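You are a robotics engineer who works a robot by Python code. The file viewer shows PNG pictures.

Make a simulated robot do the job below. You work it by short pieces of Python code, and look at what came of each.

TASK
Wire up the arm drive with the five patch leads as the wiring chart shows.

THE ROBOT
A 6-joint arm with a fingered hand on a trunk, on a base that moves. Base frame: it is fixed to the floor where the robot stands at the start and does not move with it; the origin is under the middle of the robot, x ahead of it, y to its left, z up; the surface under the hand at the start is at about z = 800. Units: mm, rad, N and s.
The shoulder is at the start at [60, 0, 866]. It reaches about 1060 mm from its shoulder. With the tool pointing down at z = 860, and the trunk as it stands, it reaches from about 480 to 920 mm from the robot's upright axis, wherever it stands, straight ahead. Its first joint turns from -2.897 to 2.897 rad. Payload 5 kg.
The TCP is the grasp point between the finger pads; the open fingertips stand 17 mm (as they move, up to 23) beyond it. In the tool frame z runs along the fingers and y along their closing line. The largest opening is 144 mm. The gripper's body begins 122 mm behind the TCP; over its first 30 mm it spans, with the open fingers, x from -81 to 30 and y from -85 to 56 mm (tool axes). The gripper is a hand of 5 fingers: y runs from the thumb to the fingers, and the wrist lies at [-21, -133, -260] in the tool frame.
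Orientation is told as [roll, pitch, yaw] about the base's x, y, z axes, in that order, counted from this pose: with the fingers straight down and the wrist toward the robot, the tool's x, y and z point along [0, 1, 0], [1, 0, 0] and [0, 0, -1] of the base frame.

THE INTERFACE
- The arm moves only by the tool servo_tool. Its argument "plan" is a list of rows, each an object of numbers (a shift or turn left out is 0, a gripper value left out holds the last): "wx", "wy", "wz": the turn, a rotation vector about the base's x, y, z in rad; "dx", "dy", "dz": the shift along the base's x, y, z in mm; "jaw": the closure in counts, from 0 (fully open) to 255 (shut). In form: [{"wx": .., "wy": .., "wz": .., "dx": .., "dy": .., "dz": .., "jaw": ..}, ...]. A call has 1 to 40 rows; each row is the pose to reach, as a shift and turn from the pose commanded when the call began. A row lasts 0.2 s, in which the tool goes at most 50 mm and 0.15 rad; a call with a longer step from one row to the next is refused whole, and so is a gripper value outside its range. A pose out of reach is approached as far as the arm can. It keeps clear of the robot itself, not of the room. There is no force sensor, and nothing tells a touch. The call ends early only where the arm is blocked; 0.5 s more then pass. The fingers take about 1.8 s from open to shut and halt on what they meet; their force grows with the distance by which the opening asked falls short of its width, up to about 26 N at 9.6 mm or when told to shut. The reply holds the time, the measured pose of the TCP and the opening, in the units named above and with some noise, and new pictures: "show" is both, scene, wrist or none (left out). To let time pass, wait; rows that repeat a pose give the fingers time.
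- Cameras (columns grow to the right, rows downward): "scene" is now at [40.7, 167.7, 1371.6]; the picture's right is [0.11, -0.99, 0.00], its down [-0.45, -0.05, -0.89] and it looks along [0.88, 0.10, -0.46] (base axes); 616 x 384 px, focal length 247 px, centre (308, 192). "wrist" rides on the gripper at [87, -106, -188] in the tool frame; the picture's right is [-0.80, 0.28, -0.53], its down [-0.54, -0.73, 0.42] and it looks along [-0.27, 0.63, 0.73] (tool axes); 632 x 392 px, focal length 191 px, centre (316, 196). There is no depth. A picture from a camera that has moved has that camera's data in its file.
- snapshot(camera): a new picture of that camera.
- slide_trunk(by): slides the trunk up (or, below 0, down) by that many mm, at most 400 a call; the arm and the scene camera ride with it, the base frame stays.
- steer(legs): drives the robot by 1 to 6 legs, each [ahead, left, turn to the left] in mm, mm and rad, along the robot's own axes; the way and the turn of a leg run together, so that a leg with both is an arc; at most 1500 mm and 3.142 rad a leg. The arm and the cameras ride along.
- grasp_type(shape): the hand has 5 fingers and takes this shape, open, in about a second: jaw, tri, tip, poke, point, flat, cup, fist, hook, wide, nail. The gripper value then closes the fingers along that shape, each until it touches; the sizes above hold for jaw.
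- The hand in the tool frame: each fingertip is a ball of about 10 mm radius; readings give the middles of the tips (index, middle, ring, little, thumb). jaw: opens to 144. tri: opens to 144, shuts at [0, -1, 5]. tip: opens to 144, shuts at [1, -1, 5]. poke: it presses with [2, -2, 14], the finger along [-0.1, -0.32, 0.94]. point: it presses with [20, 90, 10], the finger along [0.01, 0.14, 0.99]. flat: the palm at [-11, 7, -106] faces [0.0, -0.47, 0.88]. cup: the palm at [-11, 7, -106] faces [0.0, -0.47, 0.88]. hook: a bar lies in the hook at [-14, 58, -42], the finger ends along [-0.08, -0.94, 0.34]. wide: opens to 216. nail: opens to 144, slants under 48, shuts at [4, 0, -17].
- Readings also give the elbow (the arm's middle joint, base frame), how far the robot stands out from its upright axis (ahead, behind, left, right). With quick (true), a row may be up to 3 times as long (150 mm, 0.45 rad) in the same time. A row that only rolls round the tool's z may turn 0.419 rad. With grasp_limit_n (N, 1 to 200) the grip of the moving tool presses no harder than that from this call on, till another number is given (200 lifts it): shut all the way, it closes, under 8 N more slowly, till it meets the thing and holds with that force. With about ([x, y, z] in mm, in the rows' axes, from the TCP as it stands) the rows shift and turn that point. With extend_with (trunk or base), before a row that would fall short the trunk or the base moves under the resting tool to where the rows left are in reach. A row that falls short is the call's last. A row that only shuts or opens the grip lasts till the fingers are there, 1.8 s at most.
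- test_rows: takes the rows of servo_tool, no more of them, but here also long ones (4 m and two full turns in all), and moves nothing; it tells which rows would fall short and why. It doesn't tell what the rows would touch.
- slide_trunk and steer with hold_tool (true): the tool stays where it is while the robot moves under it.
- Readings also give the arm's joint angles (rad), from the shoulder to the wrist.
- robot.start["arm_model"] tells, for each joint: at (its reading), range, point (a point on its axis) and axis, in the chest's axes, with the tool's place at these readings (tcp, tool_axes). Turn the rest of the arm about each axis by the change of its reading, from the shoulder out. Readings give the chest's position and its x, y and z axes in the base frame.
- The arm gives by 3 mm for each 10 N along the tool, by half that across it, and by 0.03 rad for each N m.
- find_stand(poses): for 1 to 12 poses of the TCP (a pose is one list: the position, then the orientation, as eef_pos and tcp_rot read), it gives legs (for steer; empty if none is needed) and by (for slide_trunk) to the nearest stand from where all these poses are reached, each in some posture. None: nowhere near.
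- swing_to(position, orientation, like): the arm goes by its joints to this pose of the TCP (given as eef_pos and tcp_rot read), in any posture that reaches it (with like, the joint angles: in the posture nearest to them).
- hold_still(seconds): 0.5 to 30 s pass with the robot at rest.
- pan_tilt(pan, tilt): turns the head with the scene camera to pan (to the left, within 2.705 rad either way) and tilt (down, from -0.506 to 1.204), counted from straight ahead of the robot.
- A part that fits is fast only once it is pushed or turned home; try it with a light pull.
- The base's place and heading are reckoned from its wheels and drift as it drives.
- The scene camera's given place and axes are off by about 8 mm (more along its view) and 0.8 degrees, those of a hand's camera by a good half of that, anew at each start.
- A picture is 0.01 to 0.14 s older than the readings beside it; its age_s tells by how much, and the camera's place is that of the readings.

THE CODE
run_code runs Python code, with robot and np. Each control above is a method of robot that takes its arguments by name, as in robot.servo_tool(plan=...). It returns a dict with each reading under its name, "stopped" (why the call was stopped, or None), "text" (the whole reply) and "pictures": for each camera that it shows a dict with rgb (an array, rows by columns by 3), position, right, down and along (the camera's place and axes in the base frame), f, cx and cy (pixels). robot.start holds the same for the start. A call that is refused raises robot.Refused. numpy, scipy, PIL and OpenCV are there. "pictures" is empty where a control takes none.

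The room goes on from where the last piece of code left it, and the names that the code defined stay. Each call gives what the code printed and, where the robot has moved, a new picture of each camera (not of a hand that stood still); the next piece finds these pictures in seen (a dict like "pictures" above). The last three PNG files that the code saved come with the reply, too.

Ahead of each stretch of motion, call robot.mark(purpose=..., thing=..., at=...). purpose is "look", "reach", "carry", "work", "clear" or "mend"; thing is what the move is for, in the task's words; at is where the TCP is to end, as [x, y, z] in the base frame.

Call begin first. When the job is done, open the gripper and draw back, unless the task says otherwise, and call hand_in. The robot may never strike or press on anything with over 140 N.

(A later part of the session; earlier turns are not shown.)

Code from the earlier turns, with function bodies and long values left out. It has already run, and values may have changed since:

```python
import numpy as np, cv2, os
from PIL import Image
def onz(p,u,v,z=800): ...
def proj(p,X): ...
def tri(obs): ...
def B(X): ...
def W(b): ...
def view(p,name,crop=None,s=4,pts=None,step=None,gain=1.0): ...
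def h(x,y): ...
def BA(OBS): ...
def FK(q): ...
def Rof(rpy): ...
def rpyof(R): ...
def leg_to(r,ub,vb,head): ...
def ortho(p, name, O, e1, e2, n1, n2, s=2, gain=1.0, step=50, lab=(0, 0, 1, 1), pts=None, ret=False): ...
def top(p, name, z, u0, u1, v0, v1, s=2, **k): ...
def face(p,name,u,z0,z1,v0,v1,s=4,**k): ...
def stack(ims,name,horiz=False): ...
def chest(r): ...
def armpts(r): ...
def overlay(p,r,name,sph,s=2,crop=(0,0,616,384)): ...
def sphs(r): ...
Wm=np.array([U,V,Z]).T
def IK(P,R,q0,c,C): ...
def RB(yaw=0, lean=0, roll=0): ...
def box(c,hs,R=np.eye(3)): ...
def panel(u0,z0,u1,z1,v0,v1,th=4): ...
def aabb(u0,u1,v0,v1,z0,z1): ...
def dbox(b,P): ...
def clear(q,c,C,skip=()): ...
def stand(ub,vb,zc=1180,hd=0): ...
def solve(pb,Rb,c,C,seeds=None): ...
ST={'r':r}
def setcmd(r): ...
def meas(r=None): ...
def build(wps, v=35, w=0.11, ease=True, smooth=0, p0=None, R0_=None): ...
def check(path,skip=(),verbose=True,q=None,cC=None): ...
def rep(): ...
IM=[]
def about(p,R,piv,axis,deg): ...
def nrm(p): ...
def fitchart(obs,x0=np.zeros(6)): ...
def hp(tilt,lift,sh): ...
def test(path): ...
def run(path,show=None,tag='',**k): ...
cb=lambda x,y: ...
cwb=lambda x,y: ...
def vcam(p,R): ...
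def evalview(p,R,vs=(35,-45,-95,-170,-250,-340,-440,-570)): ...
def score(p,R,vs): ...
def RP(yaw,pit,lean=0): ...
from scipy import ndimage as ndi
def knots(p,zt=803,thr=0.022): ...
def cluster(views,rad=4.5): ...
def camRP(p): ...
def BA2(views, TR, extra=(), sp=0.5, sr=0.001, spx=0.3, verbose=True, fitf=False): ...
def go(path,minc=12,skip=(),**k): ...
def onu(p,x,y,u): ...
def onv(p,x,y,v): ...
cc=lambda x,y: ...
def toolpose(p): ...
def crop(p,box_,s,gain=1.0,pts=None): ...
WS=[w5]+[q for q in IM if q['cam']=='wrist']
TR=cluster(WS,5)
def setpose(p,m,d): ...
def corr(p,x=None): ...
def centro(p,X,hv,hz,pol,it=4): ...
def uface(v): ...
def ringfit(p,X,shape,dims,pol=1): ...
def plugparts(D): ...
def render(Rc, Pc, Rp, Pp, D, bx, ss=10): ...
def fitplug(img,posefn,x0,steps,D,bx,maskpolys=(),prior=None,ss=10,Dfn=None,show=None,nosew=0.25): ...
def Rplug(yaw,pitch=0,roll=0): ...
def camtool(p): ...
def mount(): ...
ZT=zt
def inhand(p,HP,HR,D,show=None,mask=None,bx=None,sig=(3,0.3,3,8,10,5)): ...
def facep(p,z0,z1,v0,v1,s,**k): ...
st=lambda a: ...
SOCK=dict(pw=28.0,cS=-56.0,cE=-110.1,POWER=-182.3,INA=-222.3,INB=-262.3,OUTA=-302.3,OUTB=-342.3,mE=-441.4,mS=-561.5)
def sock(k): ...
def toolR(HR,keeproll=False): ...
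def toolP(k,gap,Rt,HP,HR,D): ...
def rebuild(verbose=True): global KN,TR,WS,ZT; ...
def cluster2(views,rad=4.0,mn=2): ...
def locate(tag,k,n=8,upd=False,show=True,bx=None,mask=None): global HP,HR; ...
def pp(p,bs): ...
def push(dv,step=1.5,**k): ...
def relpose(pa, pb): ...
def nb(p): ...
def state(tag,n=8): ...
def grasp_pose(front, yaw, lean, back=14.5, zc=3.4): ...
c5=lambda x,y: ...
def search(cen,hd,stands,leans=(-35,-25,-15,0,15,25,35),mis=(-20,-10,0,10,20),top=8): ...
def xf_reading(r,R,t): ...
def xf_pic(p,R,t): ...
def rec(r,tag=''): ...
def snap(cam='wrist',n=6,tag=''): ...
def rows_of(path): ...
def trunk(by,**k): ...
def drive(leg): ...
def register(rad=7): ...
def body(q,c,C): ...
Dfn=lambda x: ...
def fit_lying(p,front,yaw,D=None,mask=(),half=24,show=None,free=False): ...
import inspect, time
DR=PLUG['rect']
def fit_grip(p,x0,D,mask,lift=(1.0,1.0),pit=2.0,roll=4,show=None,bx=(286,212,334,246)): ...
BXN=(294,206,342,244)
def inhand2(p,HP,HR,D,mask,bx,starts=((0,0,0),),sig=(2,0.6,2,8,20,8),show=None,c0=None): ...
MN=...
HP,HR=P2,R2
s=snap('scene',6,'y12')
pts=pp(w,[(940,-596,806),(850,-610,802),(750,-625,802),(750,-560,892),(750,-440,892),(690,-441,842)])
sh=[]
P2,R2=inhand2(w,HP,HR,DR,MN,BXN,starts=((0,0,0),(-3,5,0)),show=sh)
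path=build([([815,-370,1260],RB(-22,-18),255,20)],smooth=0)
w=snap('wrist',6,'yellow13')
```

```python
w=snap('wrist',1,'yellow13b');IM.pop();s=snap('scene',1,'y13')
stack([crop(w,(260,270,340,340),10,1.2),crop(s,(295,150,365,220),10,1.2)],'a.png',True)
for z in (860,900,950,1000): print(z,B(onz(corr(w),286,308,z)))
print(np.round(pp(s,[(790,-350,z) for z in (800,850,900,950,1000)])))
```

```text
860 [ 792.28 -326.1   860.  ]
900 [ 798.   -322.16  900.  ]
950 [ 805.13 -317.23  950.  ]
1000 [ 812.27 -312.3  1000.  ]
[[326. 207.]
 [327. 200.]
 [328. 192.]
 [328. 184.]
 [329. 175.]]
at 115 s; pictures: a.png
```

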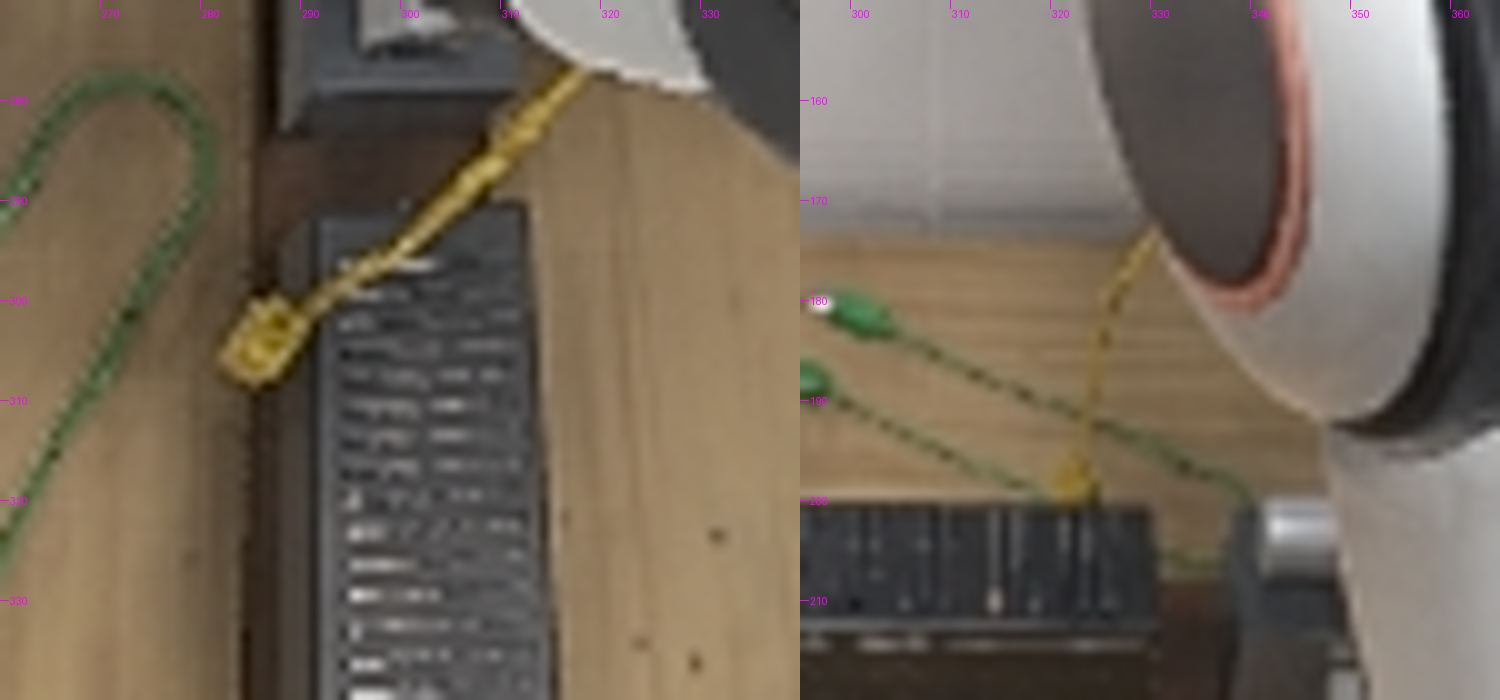

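```python
c_,C_=chest(ST['r'])
path=build([([800,-350,1345],RB(-25,-22),255,24),([690,-210,1345],RB(-35,-22),255,30),([610,-100,1320],RB(-42,-20),255,26),([575,-48,1262],RB(-45,-18),255,16)],smooth=3)
q,_,_=check(path,('foot2',));print(test(path)[:200])
for P,R in [([600,-130,1120],RB(-35,-18)),([610,-205,960],RB(-15,-18)),([660,-222,830],RB(0,-14)),([700,-222,828],RB(0,-14)),([700,-222,828],RB(0,-4))]:
    q,e=IK(W(P),Wm@R,q,c_,C_);print(P,round(e,3),np.round(q,2),clear(q,c_,C_)[:3])
```

```text
rows 22 maxdq 0.56 qend [-0.95  0.9   0.    0.34 -2.37  3.46  1.14] bad [(5, np.float64(0.0), [-0.48, 0.55, 0.0, 0.81, -2.04, 2.87, 1.1]), (6, np.float64(0.077), [-0.52, 0.56, 0.0, 0.8, -2.0, 2.85, 1.18])] {}
would fall short: row 7, 8, 9, 10, 11, 12, 13, 14, 15, 16, 17, 18, 19, 20, 21, 22 (row 7: joint 5 at its end (1 is at the shoulder); short by 19.0 mm and 0.017 rad; no clear posture reaches the last p
[600, -130, 1120] 0.0 [-0.84  0.54  0.    1.36 -2.57  3.9   0.9 ] [(142, 'plat', 'upper'), (180, 'chart', 'hand'), (268, 'gusset', 'upper')]
[610, -205, 960] 0.0 [-0.8   0.5   0.    1.86 -3.23  4.71  0.36] [(124, 'chart', 'hand'), (138, 'dev', 'hand'), (142, 'plat', 'upper')]
[660, -222, 830] 0.0 [-0.71  0.74  0.    1.85 -3.57  5.1   0.12] [(45, 'dev', 'hand'), (112, 'foot', 'hand'), (120, 'mot', 'hand')]
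[700, -222, 828] 0.0 [-0.66  0.8   0.    1.74 -3.57  5.07  0.06] [(5, 'dev', 'hand'), (106, 'mot', 'hand'), (120, 'motc', 'hand')]
[700, -222, 828] 0.0 [-0.61  0.85  0.    1.61 -3.38  4.94 -0.16] [(0, 'dev', 'hand'), (105, 'mot', 'hand'), (116, 'motc', 'hand')]
at 115 s; pictures: scene, wrist
```

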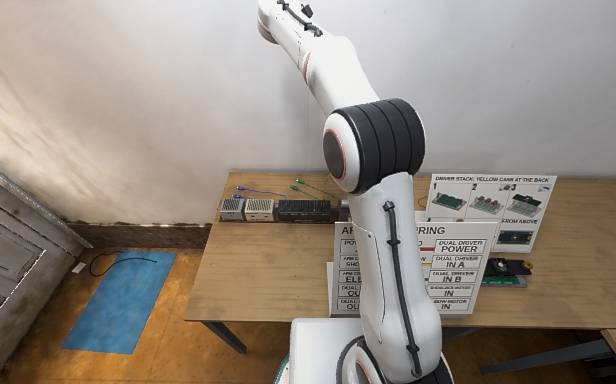

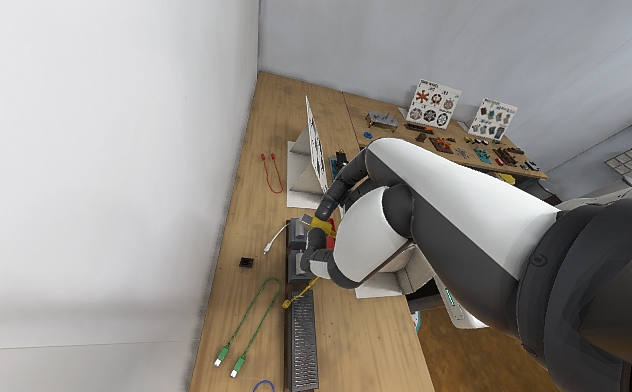

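```python
q0=np.array(ST['r']['joint angles'])
for P in ([790,-350,1340],[680,-220,1340],[560,-60,1235],[520,-80,1235]):
    print(P)
    for yaw in (-45,-25,0,20):
        o=[]
        for lean,roll in ((-20,0),(-40,0),(-60,0),(-30,20),(-45,20),(-30,35)):
            R=RB(yaw,lean,roll);q,e=IK(W(P),Wm@R,[-0.5,0.5,0,1.1,-1.6,2.2,1.5],c_,C_);o.append('%s'%(np.round(q[3:],1).tolist() if e<1e-3 else 'x'))
        print('  ',yaw,*o)
```

```text
[790, -350, 1340]
   -45 x [0.8, -2.4, 3.1, 1.3] [1.1, -2.1, 2.6, 2.1] [1.0, -1.4, 2.4, 2.0] [1.2, -1.5, 2.2, 2.3] [1.3, -1.0, 1.9, 2.4]
   -25 [0.8, -1.8, 2.7, 1.2] [1.3, -1.7, 2.2, 1.9] [1.5, -1.8, 2.0, 2.4] [1.2, -1.2, 2.0, 1.9] [1.5, -1.3, 1.8, 2.3] [1.4, -0.9, 1.7, 2.1]
   0 [1.2, -1.4, 2.0, 1.4] [1.6, -1.4, 1.6, 2.0] [1.9, -1.6, 1.4, 2.6] [1.4, -0.9, 1.6, 1.7] [1.7, -1.0, 1.3, 2.1] [1.5, -0.6, 1.5, 1.6]
   20 [1.4, -1.1, 1.6, 1.3] [1.8, -1.1, 1.1, 1.8] [2.1, -1.5, 0.8, 2.5] [1.5, -0.7, 1.4, 1.3] [1.8, -0.6, 1.0, 1.7] [1.4, -0.4, 1.4, 1.1]
[680, -220, 1340]
   -45 x x x [1.1, -1.6, 2.6, 2.1] [1.2, -1.7, 2.6, 2.3] [1.4, -1.1, 2.1, 2.6]
   -25 x [1.3, -1.9, 2.6, 1.8] [1.5, -2.0, 2.5, 2.3] [1.4, -1.3, 2.2, 2.1] [1.5, -1.5, 2.1, 2.4] [1.5, -1.0, 1.8, 2.4]
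   0 [1.3, -1.5, 2.3, 1.5] [1.6, -1.5, 2.0, 2.0] [1.9, -1.7, 1.8, 2.5] [1.6, -1.1, 1.8, 1.9] [1.8, -1.2, 1.6, 2.3] [1.7, -0.8, 1.6, 2.0]
   20 [1.5, -1.3, 1.9, 1.4] [1.9, -1.4, 1.5, 2.0] [2.1, -1.6, 1.3, 2.5] [1.7, -0.9, 1.5, 1.6] [1.9, -1.0, 1.3, 2.1] [1.7, -0.5, 1.4, 1.5]
[560, -60, 1235]
   -45 x x x [1.2, -1.3, 2.5, 2.6] [1.2, -1.6, 2.7, 2.7] [1.5, -1.0, 2.0, 3.1]
   -25 x [1.2, -2.0, 2.9, 1.9] [1.3, -2.2, 3.0, 2.1] [1.4, -1.2, 2.2, 2.6] [1.5, -1.4, 2.2, 2.8] [1.7, -1.0, 1.8, 2.9]
   0 [1.4, -1.5, 2.4, 1.8] [1.6, -1.6, 2.2, 2.3] [1.8, -1.7, 2.2, 2.7] [1.7, -1.1, 1.8, 2.4] [1.8, -1.3, 1.8, 2.7] [1.9, -0.9, 1.5, 2.6]
   20 [1.6, -1.3, 2.0, 1.8] [1.9, -1.5, 1.8, 2.3] [2.1, -1.7, 1.8, 2.8] [1.8, -1.0, 1.5, 2.2] [2.0, -1.2, 1.4, 2.6] [1.9, -0.7, 1.3, 2.2]
[520, -80, 1235]
   -45 x x x [1.4, -1.2, 2.4, 2.7] [1.4, -1.5, 2.6, 2.8] [1.6, -1.0, 2.0, 3.1]
   -25 [1.3, -1.8, 3.0, 1.7] [1.4, -1.8, 2.8, 2.1] [1.5, -2.1, 2.9, 2.2] [1.6, -1.2, 2.2, 2.6] [1.6, -1.4, 2.2, 2.8] [1.8, -1.0, 1.8, 2.9]
   0 [1.5, -1.4, 2.4, 1.9] [1.7, -1.5, 2.2, 2.3] [1.9, -1.7, 2.2, 2.7] [1.8, -1.1, 1.8, 2.5] [1.9, -1.3, 1.8, 2.8] [2.0, -0.9, 1.5, 2.6]
   20 [1.7, -1.3, 2.0, 1.9] [2.0, -1.5, 1.9, 2.4] [2.2, -1.7, 1.8, 2.8] [2.0, -1.0, 1.6, 2.2] [2.1, -1.2, 1.5, 2.7] [2.0, -0.7, 1.3, 2.2]
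at 115 s; pictures: none, as the robot has not moved
```

```python
path=build([([800,-350,1345],RB(-12,-24,4),255,24),([690,-220,1345],RB(-10,-26,6),255,30),([580,-90,1315],RB(-12,-26,8),255,26),([530,-40,1255],RB(-14,-24,8),255,16)],smooth=3)
go(path,skip=('foot2',))
w=snap('wrist',1,'yellow14');IM.pop();s=snap('scene',1,'y14')
stack([crop(w,(220,200,420,392),4,1.2),crop(s,(160,130,360,322),4,1.1)],'a.png',True)
```

```text
rows 24 maxdq 0.06 qend [-1.12  0.35  0.    1.3  -1.46  2.52  2.04] bad [] {}
t 120.3 pos [ 527.84  -40.46 1254.6 ] err [-2.16 -0.46 -0.4 ] rot err(deg) [-0.09  0.02  0.04] w 10.3 q [-1.117, 0.346, 0.0, 1.302, -1.456, 2.513, 2.049]
at 120 s; pictures: scene, wrist, a.png
```

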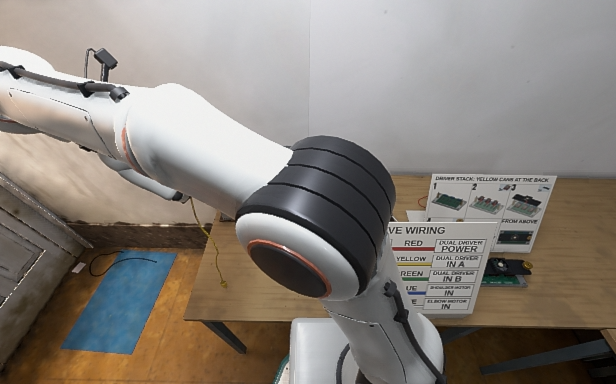

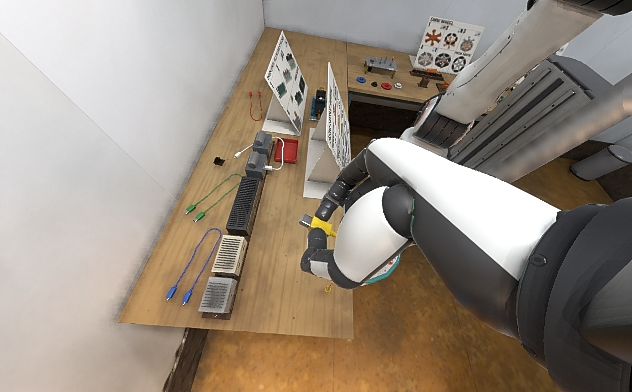

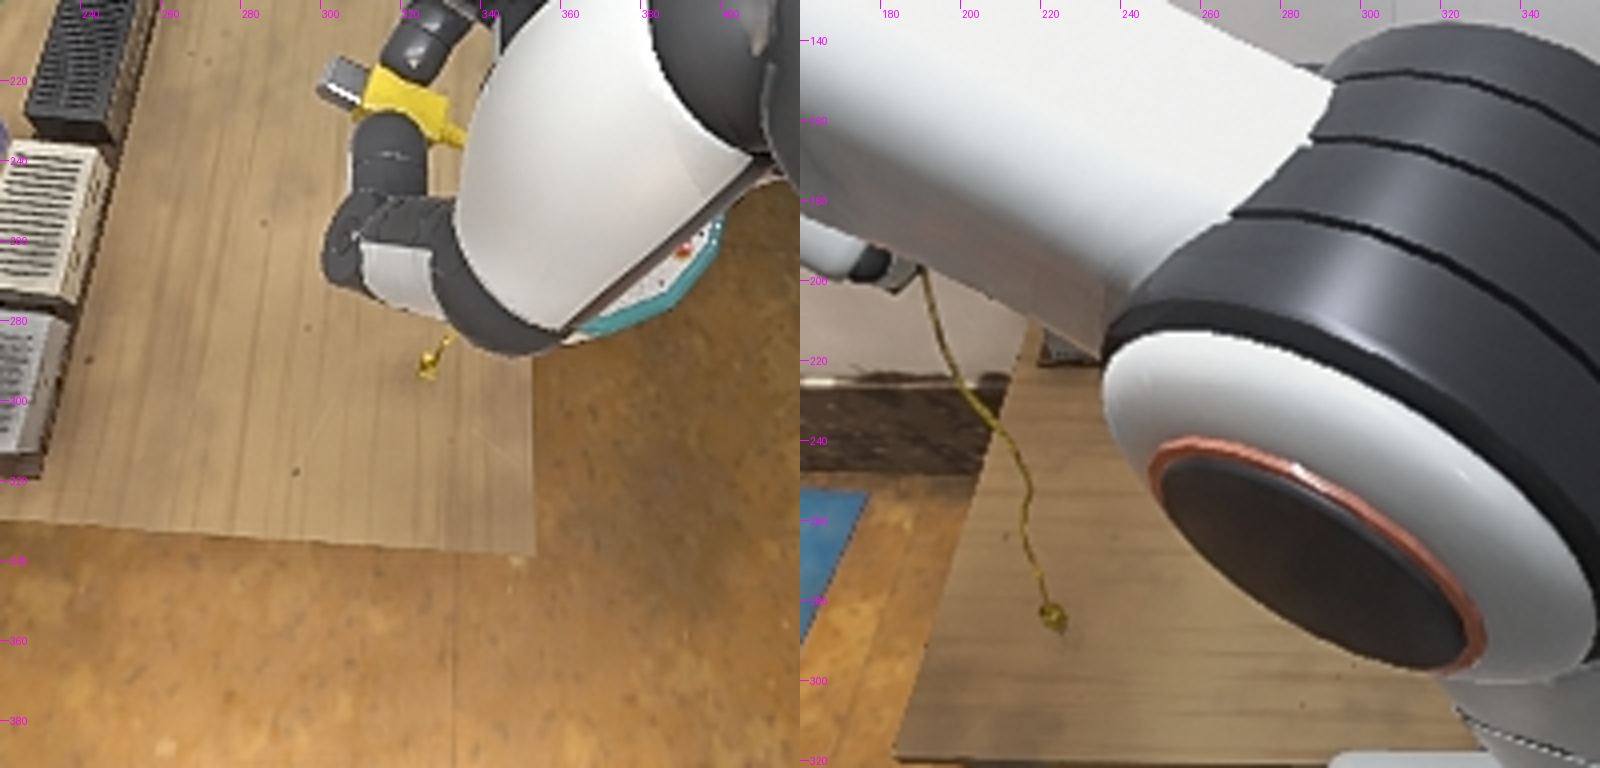

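```python
w=snap('wrist',4,'yellow14');s=snap('scene',4,'y14')
X,res=tri([(corr(w),327,291.5),(corr(s),223,284)]);Xb=B(X);print(Xb,res)
stack([top(w,None,Xb[2],Xb[0]-40,Xb[0]+40,Xb[1]+40,Xb[1]-40,s=8,step=20),top(s,None,Xb[2],Xb[0]-40,Xb[0]+40,Xb[1]+40,Xb[1]-40,s=8,step=20)],'a.png',True)
```

```text
[435.9   -2.18 842.75] [array([0.3, 0.5]), array([ 0.5, -0.3])]
at 123 s; pictures: a.png
```

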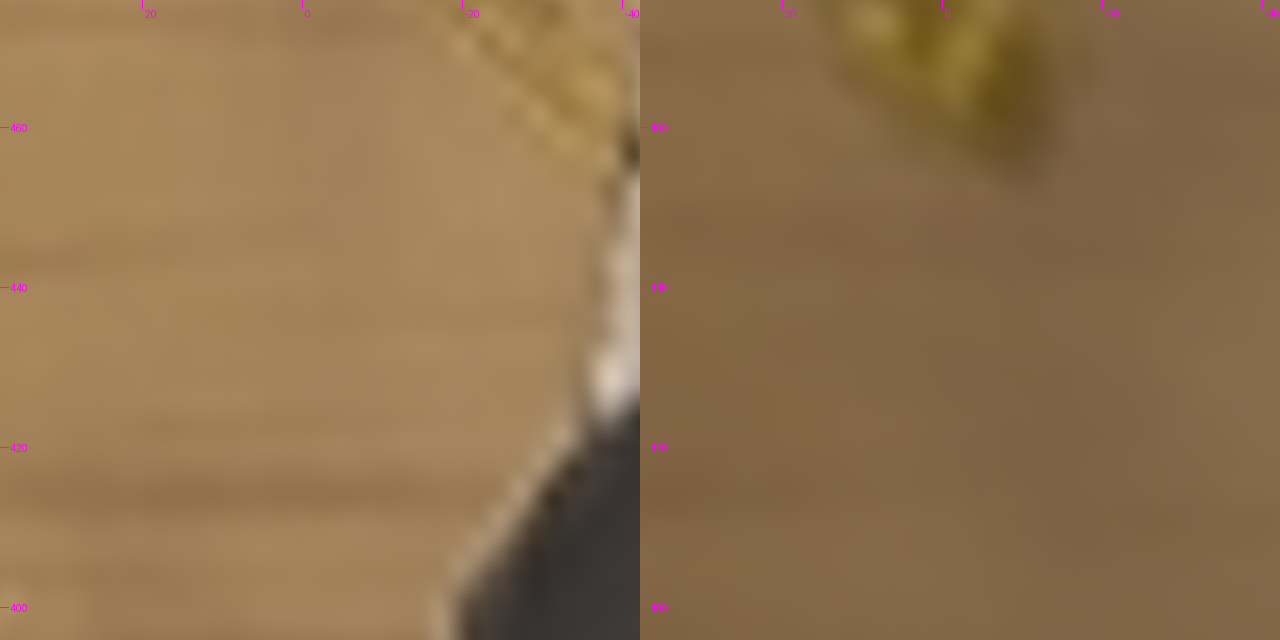

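```python
ims=[]
for i in range(3):
    w=snap('wrist',1,'tmp');IM.pop();s=snap('scene',1,'tmp');IM.pop()
    ims.append(top(w,None,843,420,520,40,-60,s=5,step=20));ims.append(top(s,None,843,420,520,40,-60,s=5,step=20));time.sleep(0.25)
stack(ims[0::2],'a.png',True);stack(ims[1::2],'b.png',True)
```

```text
at 126 s; pictures: a.png, b.png
```

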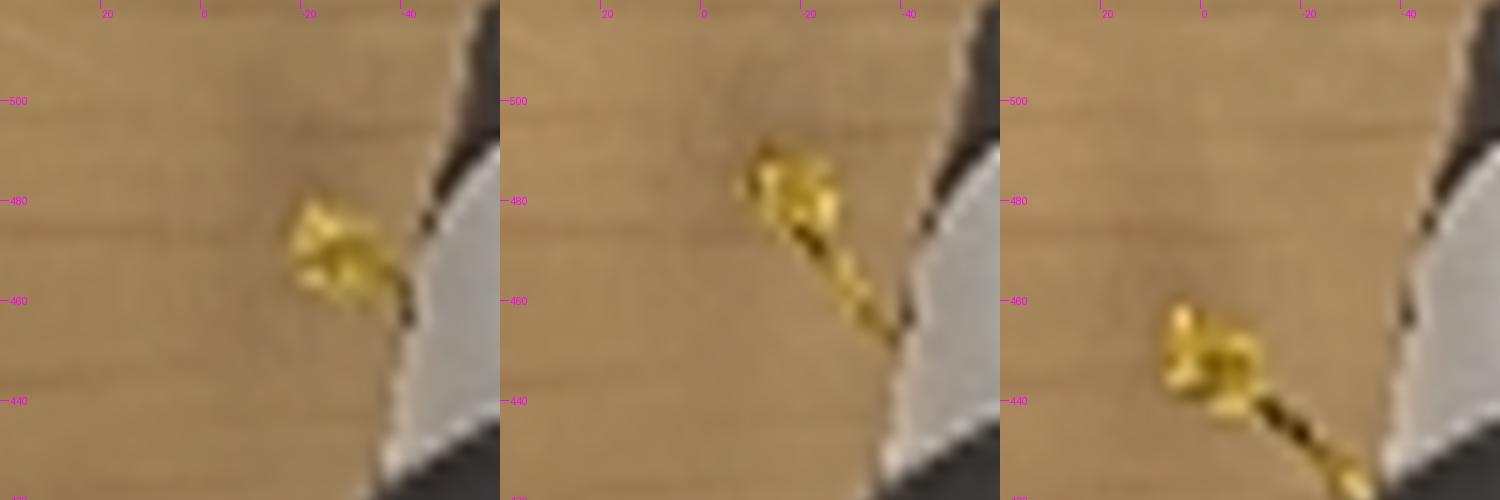

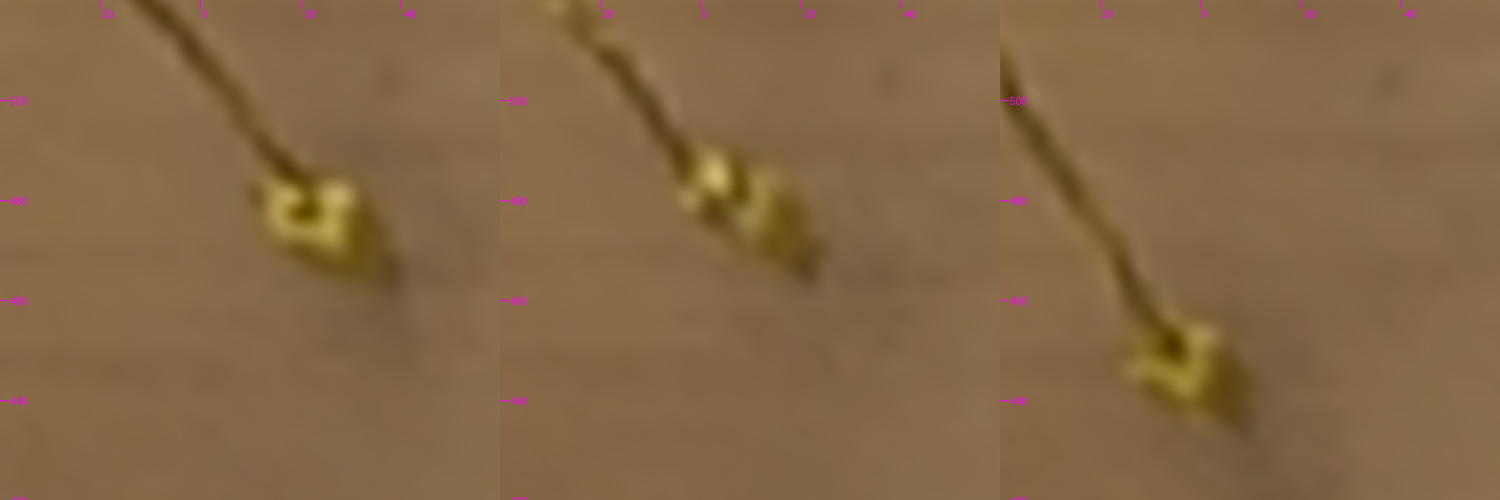

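```python
c_,C_=chest(ST['r'])
for dz in (0,-100,-170):
    for P,R in [([640,-200,900],RB(0,-25)),([660,-222,830],RB(0,-14)),([708,-222,828],RB(0,-14)),([708,-56,828],RB(0,-14)),([708,28,828],RB(0,-8)),([490,-30,795],RB(145,-5))]:
        q,e=IK(W(P),Wm@R,[-0.7,0.7,0,1.8,-1.1,1.2,2.5],c_+[0,0,dz],C_);print(dz,P,round(e,3),np.round(q,2),clear(q,c_+[0,0,dz],C_,('plat','dev'))[:2])
def seeq(P,R,X):
    Rc,Pc=mount();Rw=R@Rc;Pw=np.array(P)+R@Pc
    f=lambda X:(lambda c:191.2*c[:2]/c[2]+[316,196])((np.array(X)-Pw)@Rw)
    a=f(X);dv=f(np.add(X,[0,1,0]))-a;dz=f(np.add(X,[0,0,1]))-a;ar=abs(dv[0]*dz[1]-dv[1]*dz[0])
    return np.round(a).tolist(),round(ar/np.linalg.norm(dz),2),round(ar/np.linalg.norm(dv),2)
for P,R in [([600,-150,900],RB(0,-25)),([600,-150,860],RB(0,-40)),([620,-200,850],RB(0,-40,-15)),([620,-200,850],RB(20,-40,-15)),([640,-222,840],RB(25,-30,-25)),([640,-222,840],RB(30,-45,-20))]:
    print(P,[seeq(P,R,[720,v,853]) for v in (-56,-110)])
```

```text
0 [640, -200, 900] 0.0 [-0.83  0.58  0.    1.98 -1.19  1.26  2.81] [(141, 'chart', 'hand'), (156, 'foot', 'hand')]
0 [660, -222, 830] 0.0 [-0.7   0.74  0.    1.85 -1.08  1.19  2.6 ] [(112, 'foot', 'hand'), (120, 'mot', 'hand')]
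0 [708, -222, 828] 0.0 [-0.65  0.81  0.    1.71 -1.1   1.22  2.51] [(105, 'mot', 'hand'), (117, 'motc', 'hand')]
0 [708, -56, 828] 0.0 [-0.84  1.07  0.    1.2  -1.06  1.58  2.33] [(187, 'chart', 'upper'), (246, 'wall', 'cam')]
0 [708, 28, 828] 0.0 [-0.89  1.38  0.    0.57 -1.15  2.03  1.92] [(156, 'chart', 'upper'), (224, 'gusset', 'upper')]
0 [490, -30, 795] 0.0 [-0.77  0.61  0.    2.29 -3.71  0.49  3.34] [(129, 'chart', 'wrist'), (211, 'gusset', 'wrist')]
-100 [640, -200, 900] 0.0 [-0.83  0.37  0.    1.98 -1.18  1.43  2.59] [(141, 'chart', 'hand'), (156, 'foot', 'hand')]
-100 [660, -222, 830] 0.0 [-0.7   0.53  0.    1.88 -1.07  1.35  2.41] [(112, 'foot', 'hand'), (120, 'mot', 'hand')]
-100 [708, -222, 828] 0.0 [-0.65  0.62  0.    1.74 -1.09  1.37  2.34] [(105, 'mot', 'hand'), (117, 'motc', 'hand')]
-100 [708, -56, 828] 0.0 [-0.84  0.9   0.    1.24 -1.1   1.72  2.19] [(158, 'chart', 'upper'), (198, 'gusset', 'upper')]
-100 [708, 28, 828] 0.0 [-0.89  1.21  0.    0.64 -1.24  2.16  1.8 ] [(130, 'chart', 'upper'), (179, 'gusset', 'upper')]
-100 [490, -30, 795] 0.0 [-0.77  0.31  0.    2.34 -4.09  0.26  3.86] [(128, 'chart', 'fore'), (211, 'gusset', 'wrist')]
-170 [640, -200, 900] 0.0 [-0.83  0.26  0.    1.93 -1.21  1.58  2.42] [(141, 'chart', 'hand'), (156, 'foot', 'hand')]
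-170 [660, -222, 830] 0.0 [-0.7   0.41  0.    1.86 -1.09  1.49  2.27] [(112, 'foot', 'hand'), (120, 'mot', 'hand')]
-170 [708, -222, 828] 0.0 [-0.65  0.5   0.    1.72 -1.11  1.5   2.2 ] [(105, 'mot', 'hand'), (117, 'motc', 'hand')]
-170 [708, -56, 828] 0.0 [-0.84  0.81  0.    1.22 -1.16  1.85  2.07] [(136, 'chart', 'upper'), (170, 'gusset', 'upper')]
-170 [708, 28, 828] 0.0 [-0.89  1.15  0.    0.59 -1.36  2.33  1.63] [(105, 'chart', 'upper'), (155, 'gusset', 'upper')]
-170 [490, -30, 795] 0.0 [-0.77  0.13  0.    2.33 -1.76 -0.21  1.78] [(121, 'chart', 'fore'), (204, 'gusset', 'upper')]
[600, -150, 900] [([191.0, 283.0], np.float64(1.04), np.float64(0.37)), ([218.0, 243.0], np.float64(0.71), np.float64(0.32))]
[600, -150, 860] [([193.0, 283.0], np.float64(1.07), np.float64(0.58)), ([221.0, 242.0], np.float64(0.78), np.float64(0.5))]
[620, -200, 850] [([140.0, 325.0], np.float64(1.88), np.float64(0.89)), ([195.0, 269.0], np.float64(1.1), np.float64(0.69))]
[620, -200, 850] [([153.0, 268.0], np.float64(1.31), np.float64(0.77)), ([205.0, 237.0], np.float64(0.94), np.float64(0.65))]
[640, -222, 840] [([111.0, 247.0], np.float64(1.9), np.float64(1.04)), ([187.0, 224.0], np.float64(1.16), np.float64(0.82))]
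[640, -222, 840] [([144.0, 259.0], np.float64(1.29), np.float64(0.84)), ([200.0, 235.0], np.float64(0.99), np.float64(0.73))]
at 126 s; pictures: none, as the robot has not moved
```

```python
path=build([([562,-62,1226],RB(-14,-24,7),255,14),([628,-112,1160],RB(-12,-23,4),255,22),([645,-165,1020],RB(-6,-24,-2),255,32),([625,-190,865],RB(3,-28,-14),255,28)],smooth=2)
print([seeq(path[-1][0],path[-1][1],[720,v,853]) for v in (-56,-110,-222)])
go(path,skip=('foot2',))
w=snap('wrist',12,'yellow15');register();rebuild()
stack([facep(w,815,885,70,-250,5,gain=1.2,step=20)],'a.png')
s=snap('scene',4,'y15');stack([top(s,None,ZT+4,400,720,120,-330,s=3,gain=1.1)],'b.png')
```

```text
[([154.0, 313.0], np.float64(1.7), np.float64(0.65)), ([204.0, 260.0], np.float64(0.93), np.float64(0.51)), ([261.0, 201.0], np.float64(0.35), np.float64(0.36))]
rows 21 maxdq 0.08 qend [-0.95  0.79  0.    1.87 -1.36  1.49  2.83] bad [] {}
t 133.7 pos [ 625.89 -188.88  862.8 ] err [ 0.89  1.12 -2.2 ] rot err(deg) [-0.2  -0.25 -0.05] w 10.8 q [-0.953, 0.803, 0.0, 1.866, -1.36, 1.492, 2.84]
register n 111 shift [2.16 3.19] deg -0.254 res 0.69
mount deg [ 0.07  0.04 -0.26] +- [0.03 0.04 0.05] mm [ -0.54   6.2  -14.52] +- [0.4 0.4 0.6] zt 799.86+-0.69 df 0.00 rms 0.251 med 0.073
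per view rms [0.34, 0.08, 0.16, 0.15, 0.18, 0.18, 0.18, 0.21, 0.2, 0.12, 0.2, 0.22, 0.42, 0.16, 0.15, 0.35, 0.21, 0.13, 0.23, 0.16, 0.28, 0.23, 0.25, 0.11, 0.17, 0.13, 0.24, 0.14, 0.27, 0.21, 0.64, 0.2, 0.09, 0.1, 0.08, 0.05, 1.17, 0.05, 0.07, 0.24, 0.22, 0.12, 0.19, 0.31, 0.23, 0.02]
at 134 s; pictures: scene, wrist, a.png, b.png
```

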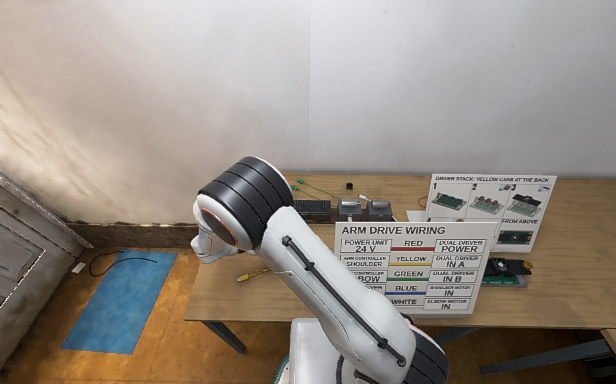

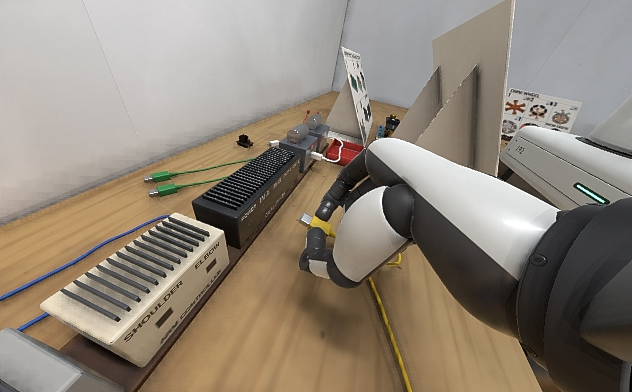

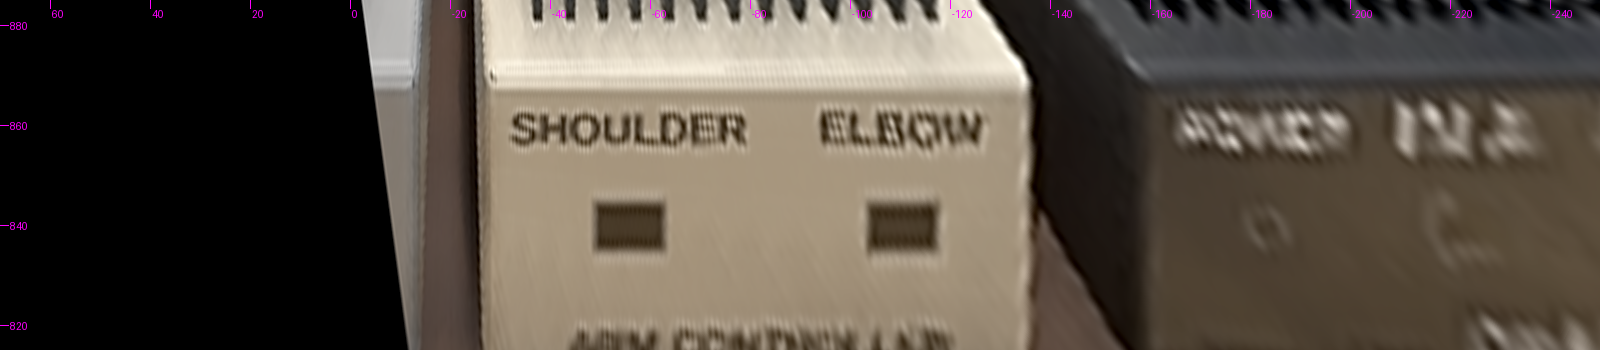

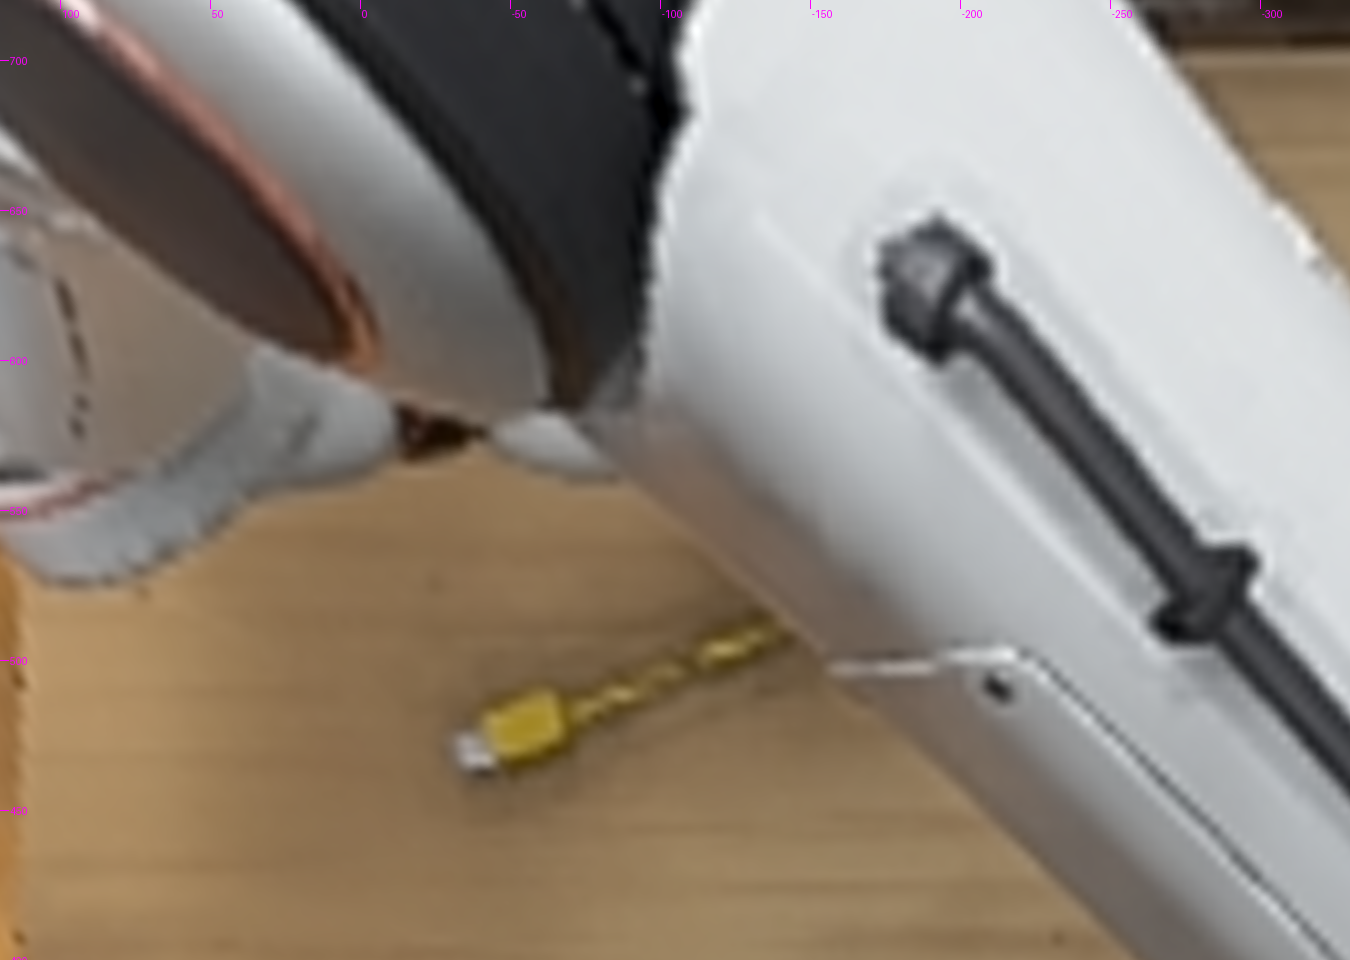

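```python
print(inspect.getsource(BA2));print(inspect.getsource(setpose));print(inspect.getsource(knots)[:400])
for i,p in enumerate(WS):
    q=corr(p);c=q['Pb'];o=[]
    for k in SOCK:
        X=sock(k);d=X-c
        a=proj(q,W(X));
        if d@q['Rb'][:,2]>0 and 5<a[0]<627 and 5<a[1]<387 and d[0]>15:
            dv=proj(q,W(X+[0,1,0]))-a;dz=proj(q,W(X+[0,0,1]))-a;ar=abs(dv[0]*dz[1]-dv[1]*dz[0]);m=min(ar/np.linalg.norm(dz),ar/np.linalg.norm(dv))
            if m>0.3: o.append('%s:%.2f'%(k,m))
    if o: print(i,p.get('tag'),np.round(c),len(p['kn']),sum(1 for a in TR for b in a if b[0]==i),o)
```

```text
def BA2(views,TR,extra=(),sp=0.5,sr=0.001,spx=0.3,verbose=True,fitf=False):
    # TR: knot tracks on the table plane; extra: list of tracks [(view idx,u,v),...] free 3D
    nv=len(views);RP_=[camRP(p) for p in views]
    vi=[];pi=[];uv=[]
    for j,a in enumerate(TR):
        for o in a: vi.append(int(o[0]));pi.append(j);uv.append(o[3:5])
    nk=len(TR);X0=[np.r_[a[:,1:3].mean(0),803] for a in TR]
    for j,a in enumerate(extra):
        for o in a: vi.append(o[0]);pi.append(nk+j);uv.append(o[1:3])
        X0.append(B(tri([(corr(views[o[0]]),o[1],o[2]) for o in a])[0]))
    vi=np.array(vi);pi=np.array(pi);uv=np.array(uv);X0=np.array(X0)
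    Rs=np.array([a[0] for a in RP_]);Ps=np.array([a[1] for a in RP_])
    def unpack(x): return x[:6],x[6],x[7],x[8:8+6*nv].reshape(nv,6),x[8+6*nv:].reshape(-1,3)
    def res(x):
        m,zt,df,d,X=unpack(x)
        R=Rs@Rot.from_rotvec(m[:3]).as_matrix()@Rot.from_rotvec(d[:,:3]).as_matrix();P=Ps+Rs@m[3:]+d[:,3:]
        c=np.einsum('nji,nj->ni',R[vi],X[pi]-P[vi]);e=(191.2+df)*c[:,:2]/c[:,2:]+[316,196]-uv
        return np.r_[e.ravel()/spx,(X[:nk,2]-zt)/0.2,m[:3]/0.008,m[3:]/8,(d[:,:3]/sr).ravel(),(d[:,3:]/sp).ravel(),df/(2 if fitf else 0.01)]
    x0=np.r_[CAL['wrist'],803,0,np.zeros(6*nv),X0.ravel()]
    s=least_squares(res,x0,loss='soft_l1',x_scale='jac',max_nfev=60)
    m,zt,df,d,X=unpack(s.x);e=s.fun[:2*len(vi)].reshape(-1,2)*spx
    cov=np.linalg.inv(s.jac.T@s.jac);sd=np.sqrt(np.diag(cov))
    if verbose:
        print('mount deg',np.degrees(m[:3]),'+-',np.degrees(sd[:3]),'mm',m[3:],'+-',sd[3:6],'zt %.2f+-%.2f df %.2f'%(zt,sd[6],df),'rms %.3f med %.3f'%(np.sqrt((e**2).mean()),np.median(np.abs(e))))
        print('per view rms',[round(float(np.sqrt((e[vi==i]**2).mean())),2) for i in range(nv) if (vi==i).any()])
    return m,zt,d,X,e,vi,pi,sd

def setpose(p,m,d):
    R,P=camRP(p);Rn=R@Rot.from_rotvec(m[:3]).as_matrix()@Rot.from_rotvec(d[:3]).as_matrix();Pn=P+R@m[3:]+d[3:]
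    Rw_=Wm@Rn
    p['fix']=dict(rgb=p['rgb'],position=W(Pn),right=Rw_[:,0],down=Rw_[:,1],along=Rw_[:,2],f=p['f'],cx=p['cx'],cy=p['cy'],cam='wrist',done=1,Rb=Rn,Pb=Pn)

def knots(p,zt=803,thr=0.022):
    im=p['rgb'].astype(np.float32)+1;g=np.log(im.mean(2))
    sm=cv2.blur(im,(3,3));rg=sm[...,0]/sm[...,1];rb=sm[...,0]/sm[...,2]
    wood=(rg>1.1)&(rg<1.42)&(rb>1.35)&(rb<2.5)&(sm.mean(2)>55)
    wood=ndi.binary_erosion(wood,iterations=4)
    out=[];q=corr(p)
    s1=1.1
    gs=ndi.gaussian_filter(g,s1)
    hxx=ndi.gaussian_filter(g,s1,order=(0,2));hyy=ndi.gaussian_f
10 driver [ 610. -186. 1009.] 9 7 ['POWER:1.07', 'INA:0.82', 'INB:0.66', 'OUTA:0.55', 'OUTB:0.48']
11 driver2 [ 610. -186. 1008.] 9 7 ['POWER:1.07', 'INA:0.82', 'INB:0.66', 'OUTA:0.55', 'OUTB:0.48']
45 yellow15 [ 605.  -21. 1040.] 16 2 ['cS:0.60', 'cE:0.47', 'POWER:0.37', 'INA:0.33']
at 134 s; pictures: none, as the robot has not moved
```

```python
for i in range(3):
    r=robot.snapshot(camera='wrist');print(r['pictures']['wrist']['position'],r.get('eef_pos'),r.get('joint angles'))
print(w['kn'].round(1))
for k in w['kn']:
    b=B(onz(corr(w),k[2],k[3],ZT));o=[]
    for i,p in enumerate(WS[:-1]):
        for kk in p['kn']:
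            bb=B(onz(corr(p),kk[2],kk[3],ZT))
            if np.linalg.norm(bb-b)<6: o.append((i,*np.round((bb-b)[:2],1).tolist()))
    print(np.round(b[:2]),o[:6])
```

```text
[ 456.5  405.6 1036.8] None None
[ 456.5  405.6 1036.8] None None
[ 456.5  405.6 1036.8] None None
[[ 688.9 -444.9  318.2  171.3    0.1]
 [ 988.6 -223.7  134.6  176.2    0.1]
 [ 664.5 -426.6  325.3  177.3    0. ]
 [ 988.2 -214.5  129.5  178.5    0.1]
 [ 988.8 -198.6  119.7  182.5    0.1]
 [ 988.7 -170.4  101.   190.6    0.1]
 [ 690.6 -289.3  293.8  205.9    0. ]
 [ 902.3  -46.1   26.   273.1    0.1]
 [ 600.  -167.6  320.2  278.7    0.1]
 [ 723.2 -105.3  207.8  286.     0.2]
 [ 609.6 -133.9  305.   300.     0. ]
 [ 572.9 -134.7  333.9  311.3    0. ]
 [ 752.4  -41.8  131.5  335.     0.4]
 [ 579.  -106.9  322.6  335.     0.1]
 [ 754.   -38.1  126.   338.6    0.4]
 [ 792.8  -15.4   62.5  349.2    0.1]]
[ 692. -445.] []
[ 993. -225.] []
[ 668. -426.] [(5, 2.0, -1.9), (6, 2.4, -2.9), (7, 2.7, -3.0), (8, 2.8, -3.4), (10, 4.2, -3.7), (11, 4.1, -3.8)]
[ 993. -215.] []
[ 993. -199.] []
[ 993. -171.] []
[ 694. -289.] [(10, -0.1, -0.1), (11, -0.0, -0.0), (16, 0.6, 0.1), (17, -0.2, 0.0), (20, 0.2, -0.0), (21, -0.5, 0.0)]
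[907. -46.] [(9, 0.0, -0.2)]
[ 604. -167.] []
[ 727. -105.] []
[ 614. -133.] []
[ 577. -134.] []
[757. -42.] []
[ 583. -106.] [(6, 0.2, 0.2), (7, 0.1, -0.2), (8, 0.2, 0.1), (9, 0.1, -0.0), (44, -0.8, -0.1)]
[759. -38.] []
[798. -15.] []
at 134 s; pictures: none, as the robot has not moved
```

```python
U0,U1,V0,V1=360,1000,110,-1010
def woodmap(p):
    q=corr(p);im=p['rgb'].astype(np.float32)+1
    sm=cv2.blur(im,(2,2));rg=sm[...,0]/sm[...,1];rb=sm[...,0]/sm[...,2]
    wood=(rg>1.1)&(rg<1.45)&(rb>1.35)&(rb<2.6)&(sm.mean(2)>45)&(sm[...,1]/sm[...,2]<1.9)
    wood=ndi.binary_erosion(ndi.binary_closing(wood,iterations=1),iterations=3)
    uu,vv=np.meshgrid(U1-np.arange(U1-U0)-.5,V0-np.arange(V0-V1)-.5,indexing='ij')
    X=np.stack([uu,vv,np.full_like(uu,ZT)],-1)-q['Pb'];c=X@q['Rb'];z=np.maximum(c[...,2],1)
    mx=(316+191.2*c[...,0]/z-.5).astype(np.float32);my=(196+191.2*c[...,1]/z-.5).astype(np.float32);mx[c[...,2]<=1]=-50
    g=cv2.remap(np.log(im.mean(2)),mx,my,cv2.INTER_CUBIC);m=cv2.remap(wood.astype(np.float32),mx,my,cv2.INTER_LINEAR)>0.99
    a,b=np.gradient(mx);c_,d=np.gradient(my);fro=a*a+b*b+c_*c_+d*d;det=np.abs(a*d-b*c_);smin=np.sqrt(np.maximum(fro/2-np.sqrt(np.maximum(fro**2/4-det**2,0)),0))
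    m&=smin>0.3
    m&=~((uu>706)&(uu<795)&(vv>-630)&(vv<75))
    # hidden behind the devices
    t=(880-ZT)/(q['Pb'][2]-ZT);hu=uu+(q['Pb'][0]-uu)*t;m&=~((np.minimum(uu,hu)<783)&(np.maximum(uu,hu)>720)&(vv>-640))
    mf=m.astype(np.float32);G=lambda a,s:cv2.GaussianBlur(a,(0,0),s)
    h=G(g*mf,1.3)/(G(mf,1.3)+1e-6)-G(g*mf,4.5)/(G(mf,4.5)+1e-6);m=ndi.binary_erosion(m,iterations=4)
    return (h*m).astype(np.float32),m,smin.astype(np.float16)
ims=[]
for i in (9,10,17,45):
    h_,m_,sm_=woodmap(WS[i]);a=np.clip(128+h_*2500,0,255)*m_;ims.append(Image.fromarray(a[280:560,40:560].astype(np.uint8)).resize((780,420)).convert('RGB'))
stack(ims[:2],'t1.png',True);stack(ims[2:],'t2.png',True);stack([Image.open('t1.png'),Image.open('t2.png')],'a.png')
import os;os.remove('t1.png');os.remove('t2.png')
```

```text
at 134 s; pictures: a.png
```

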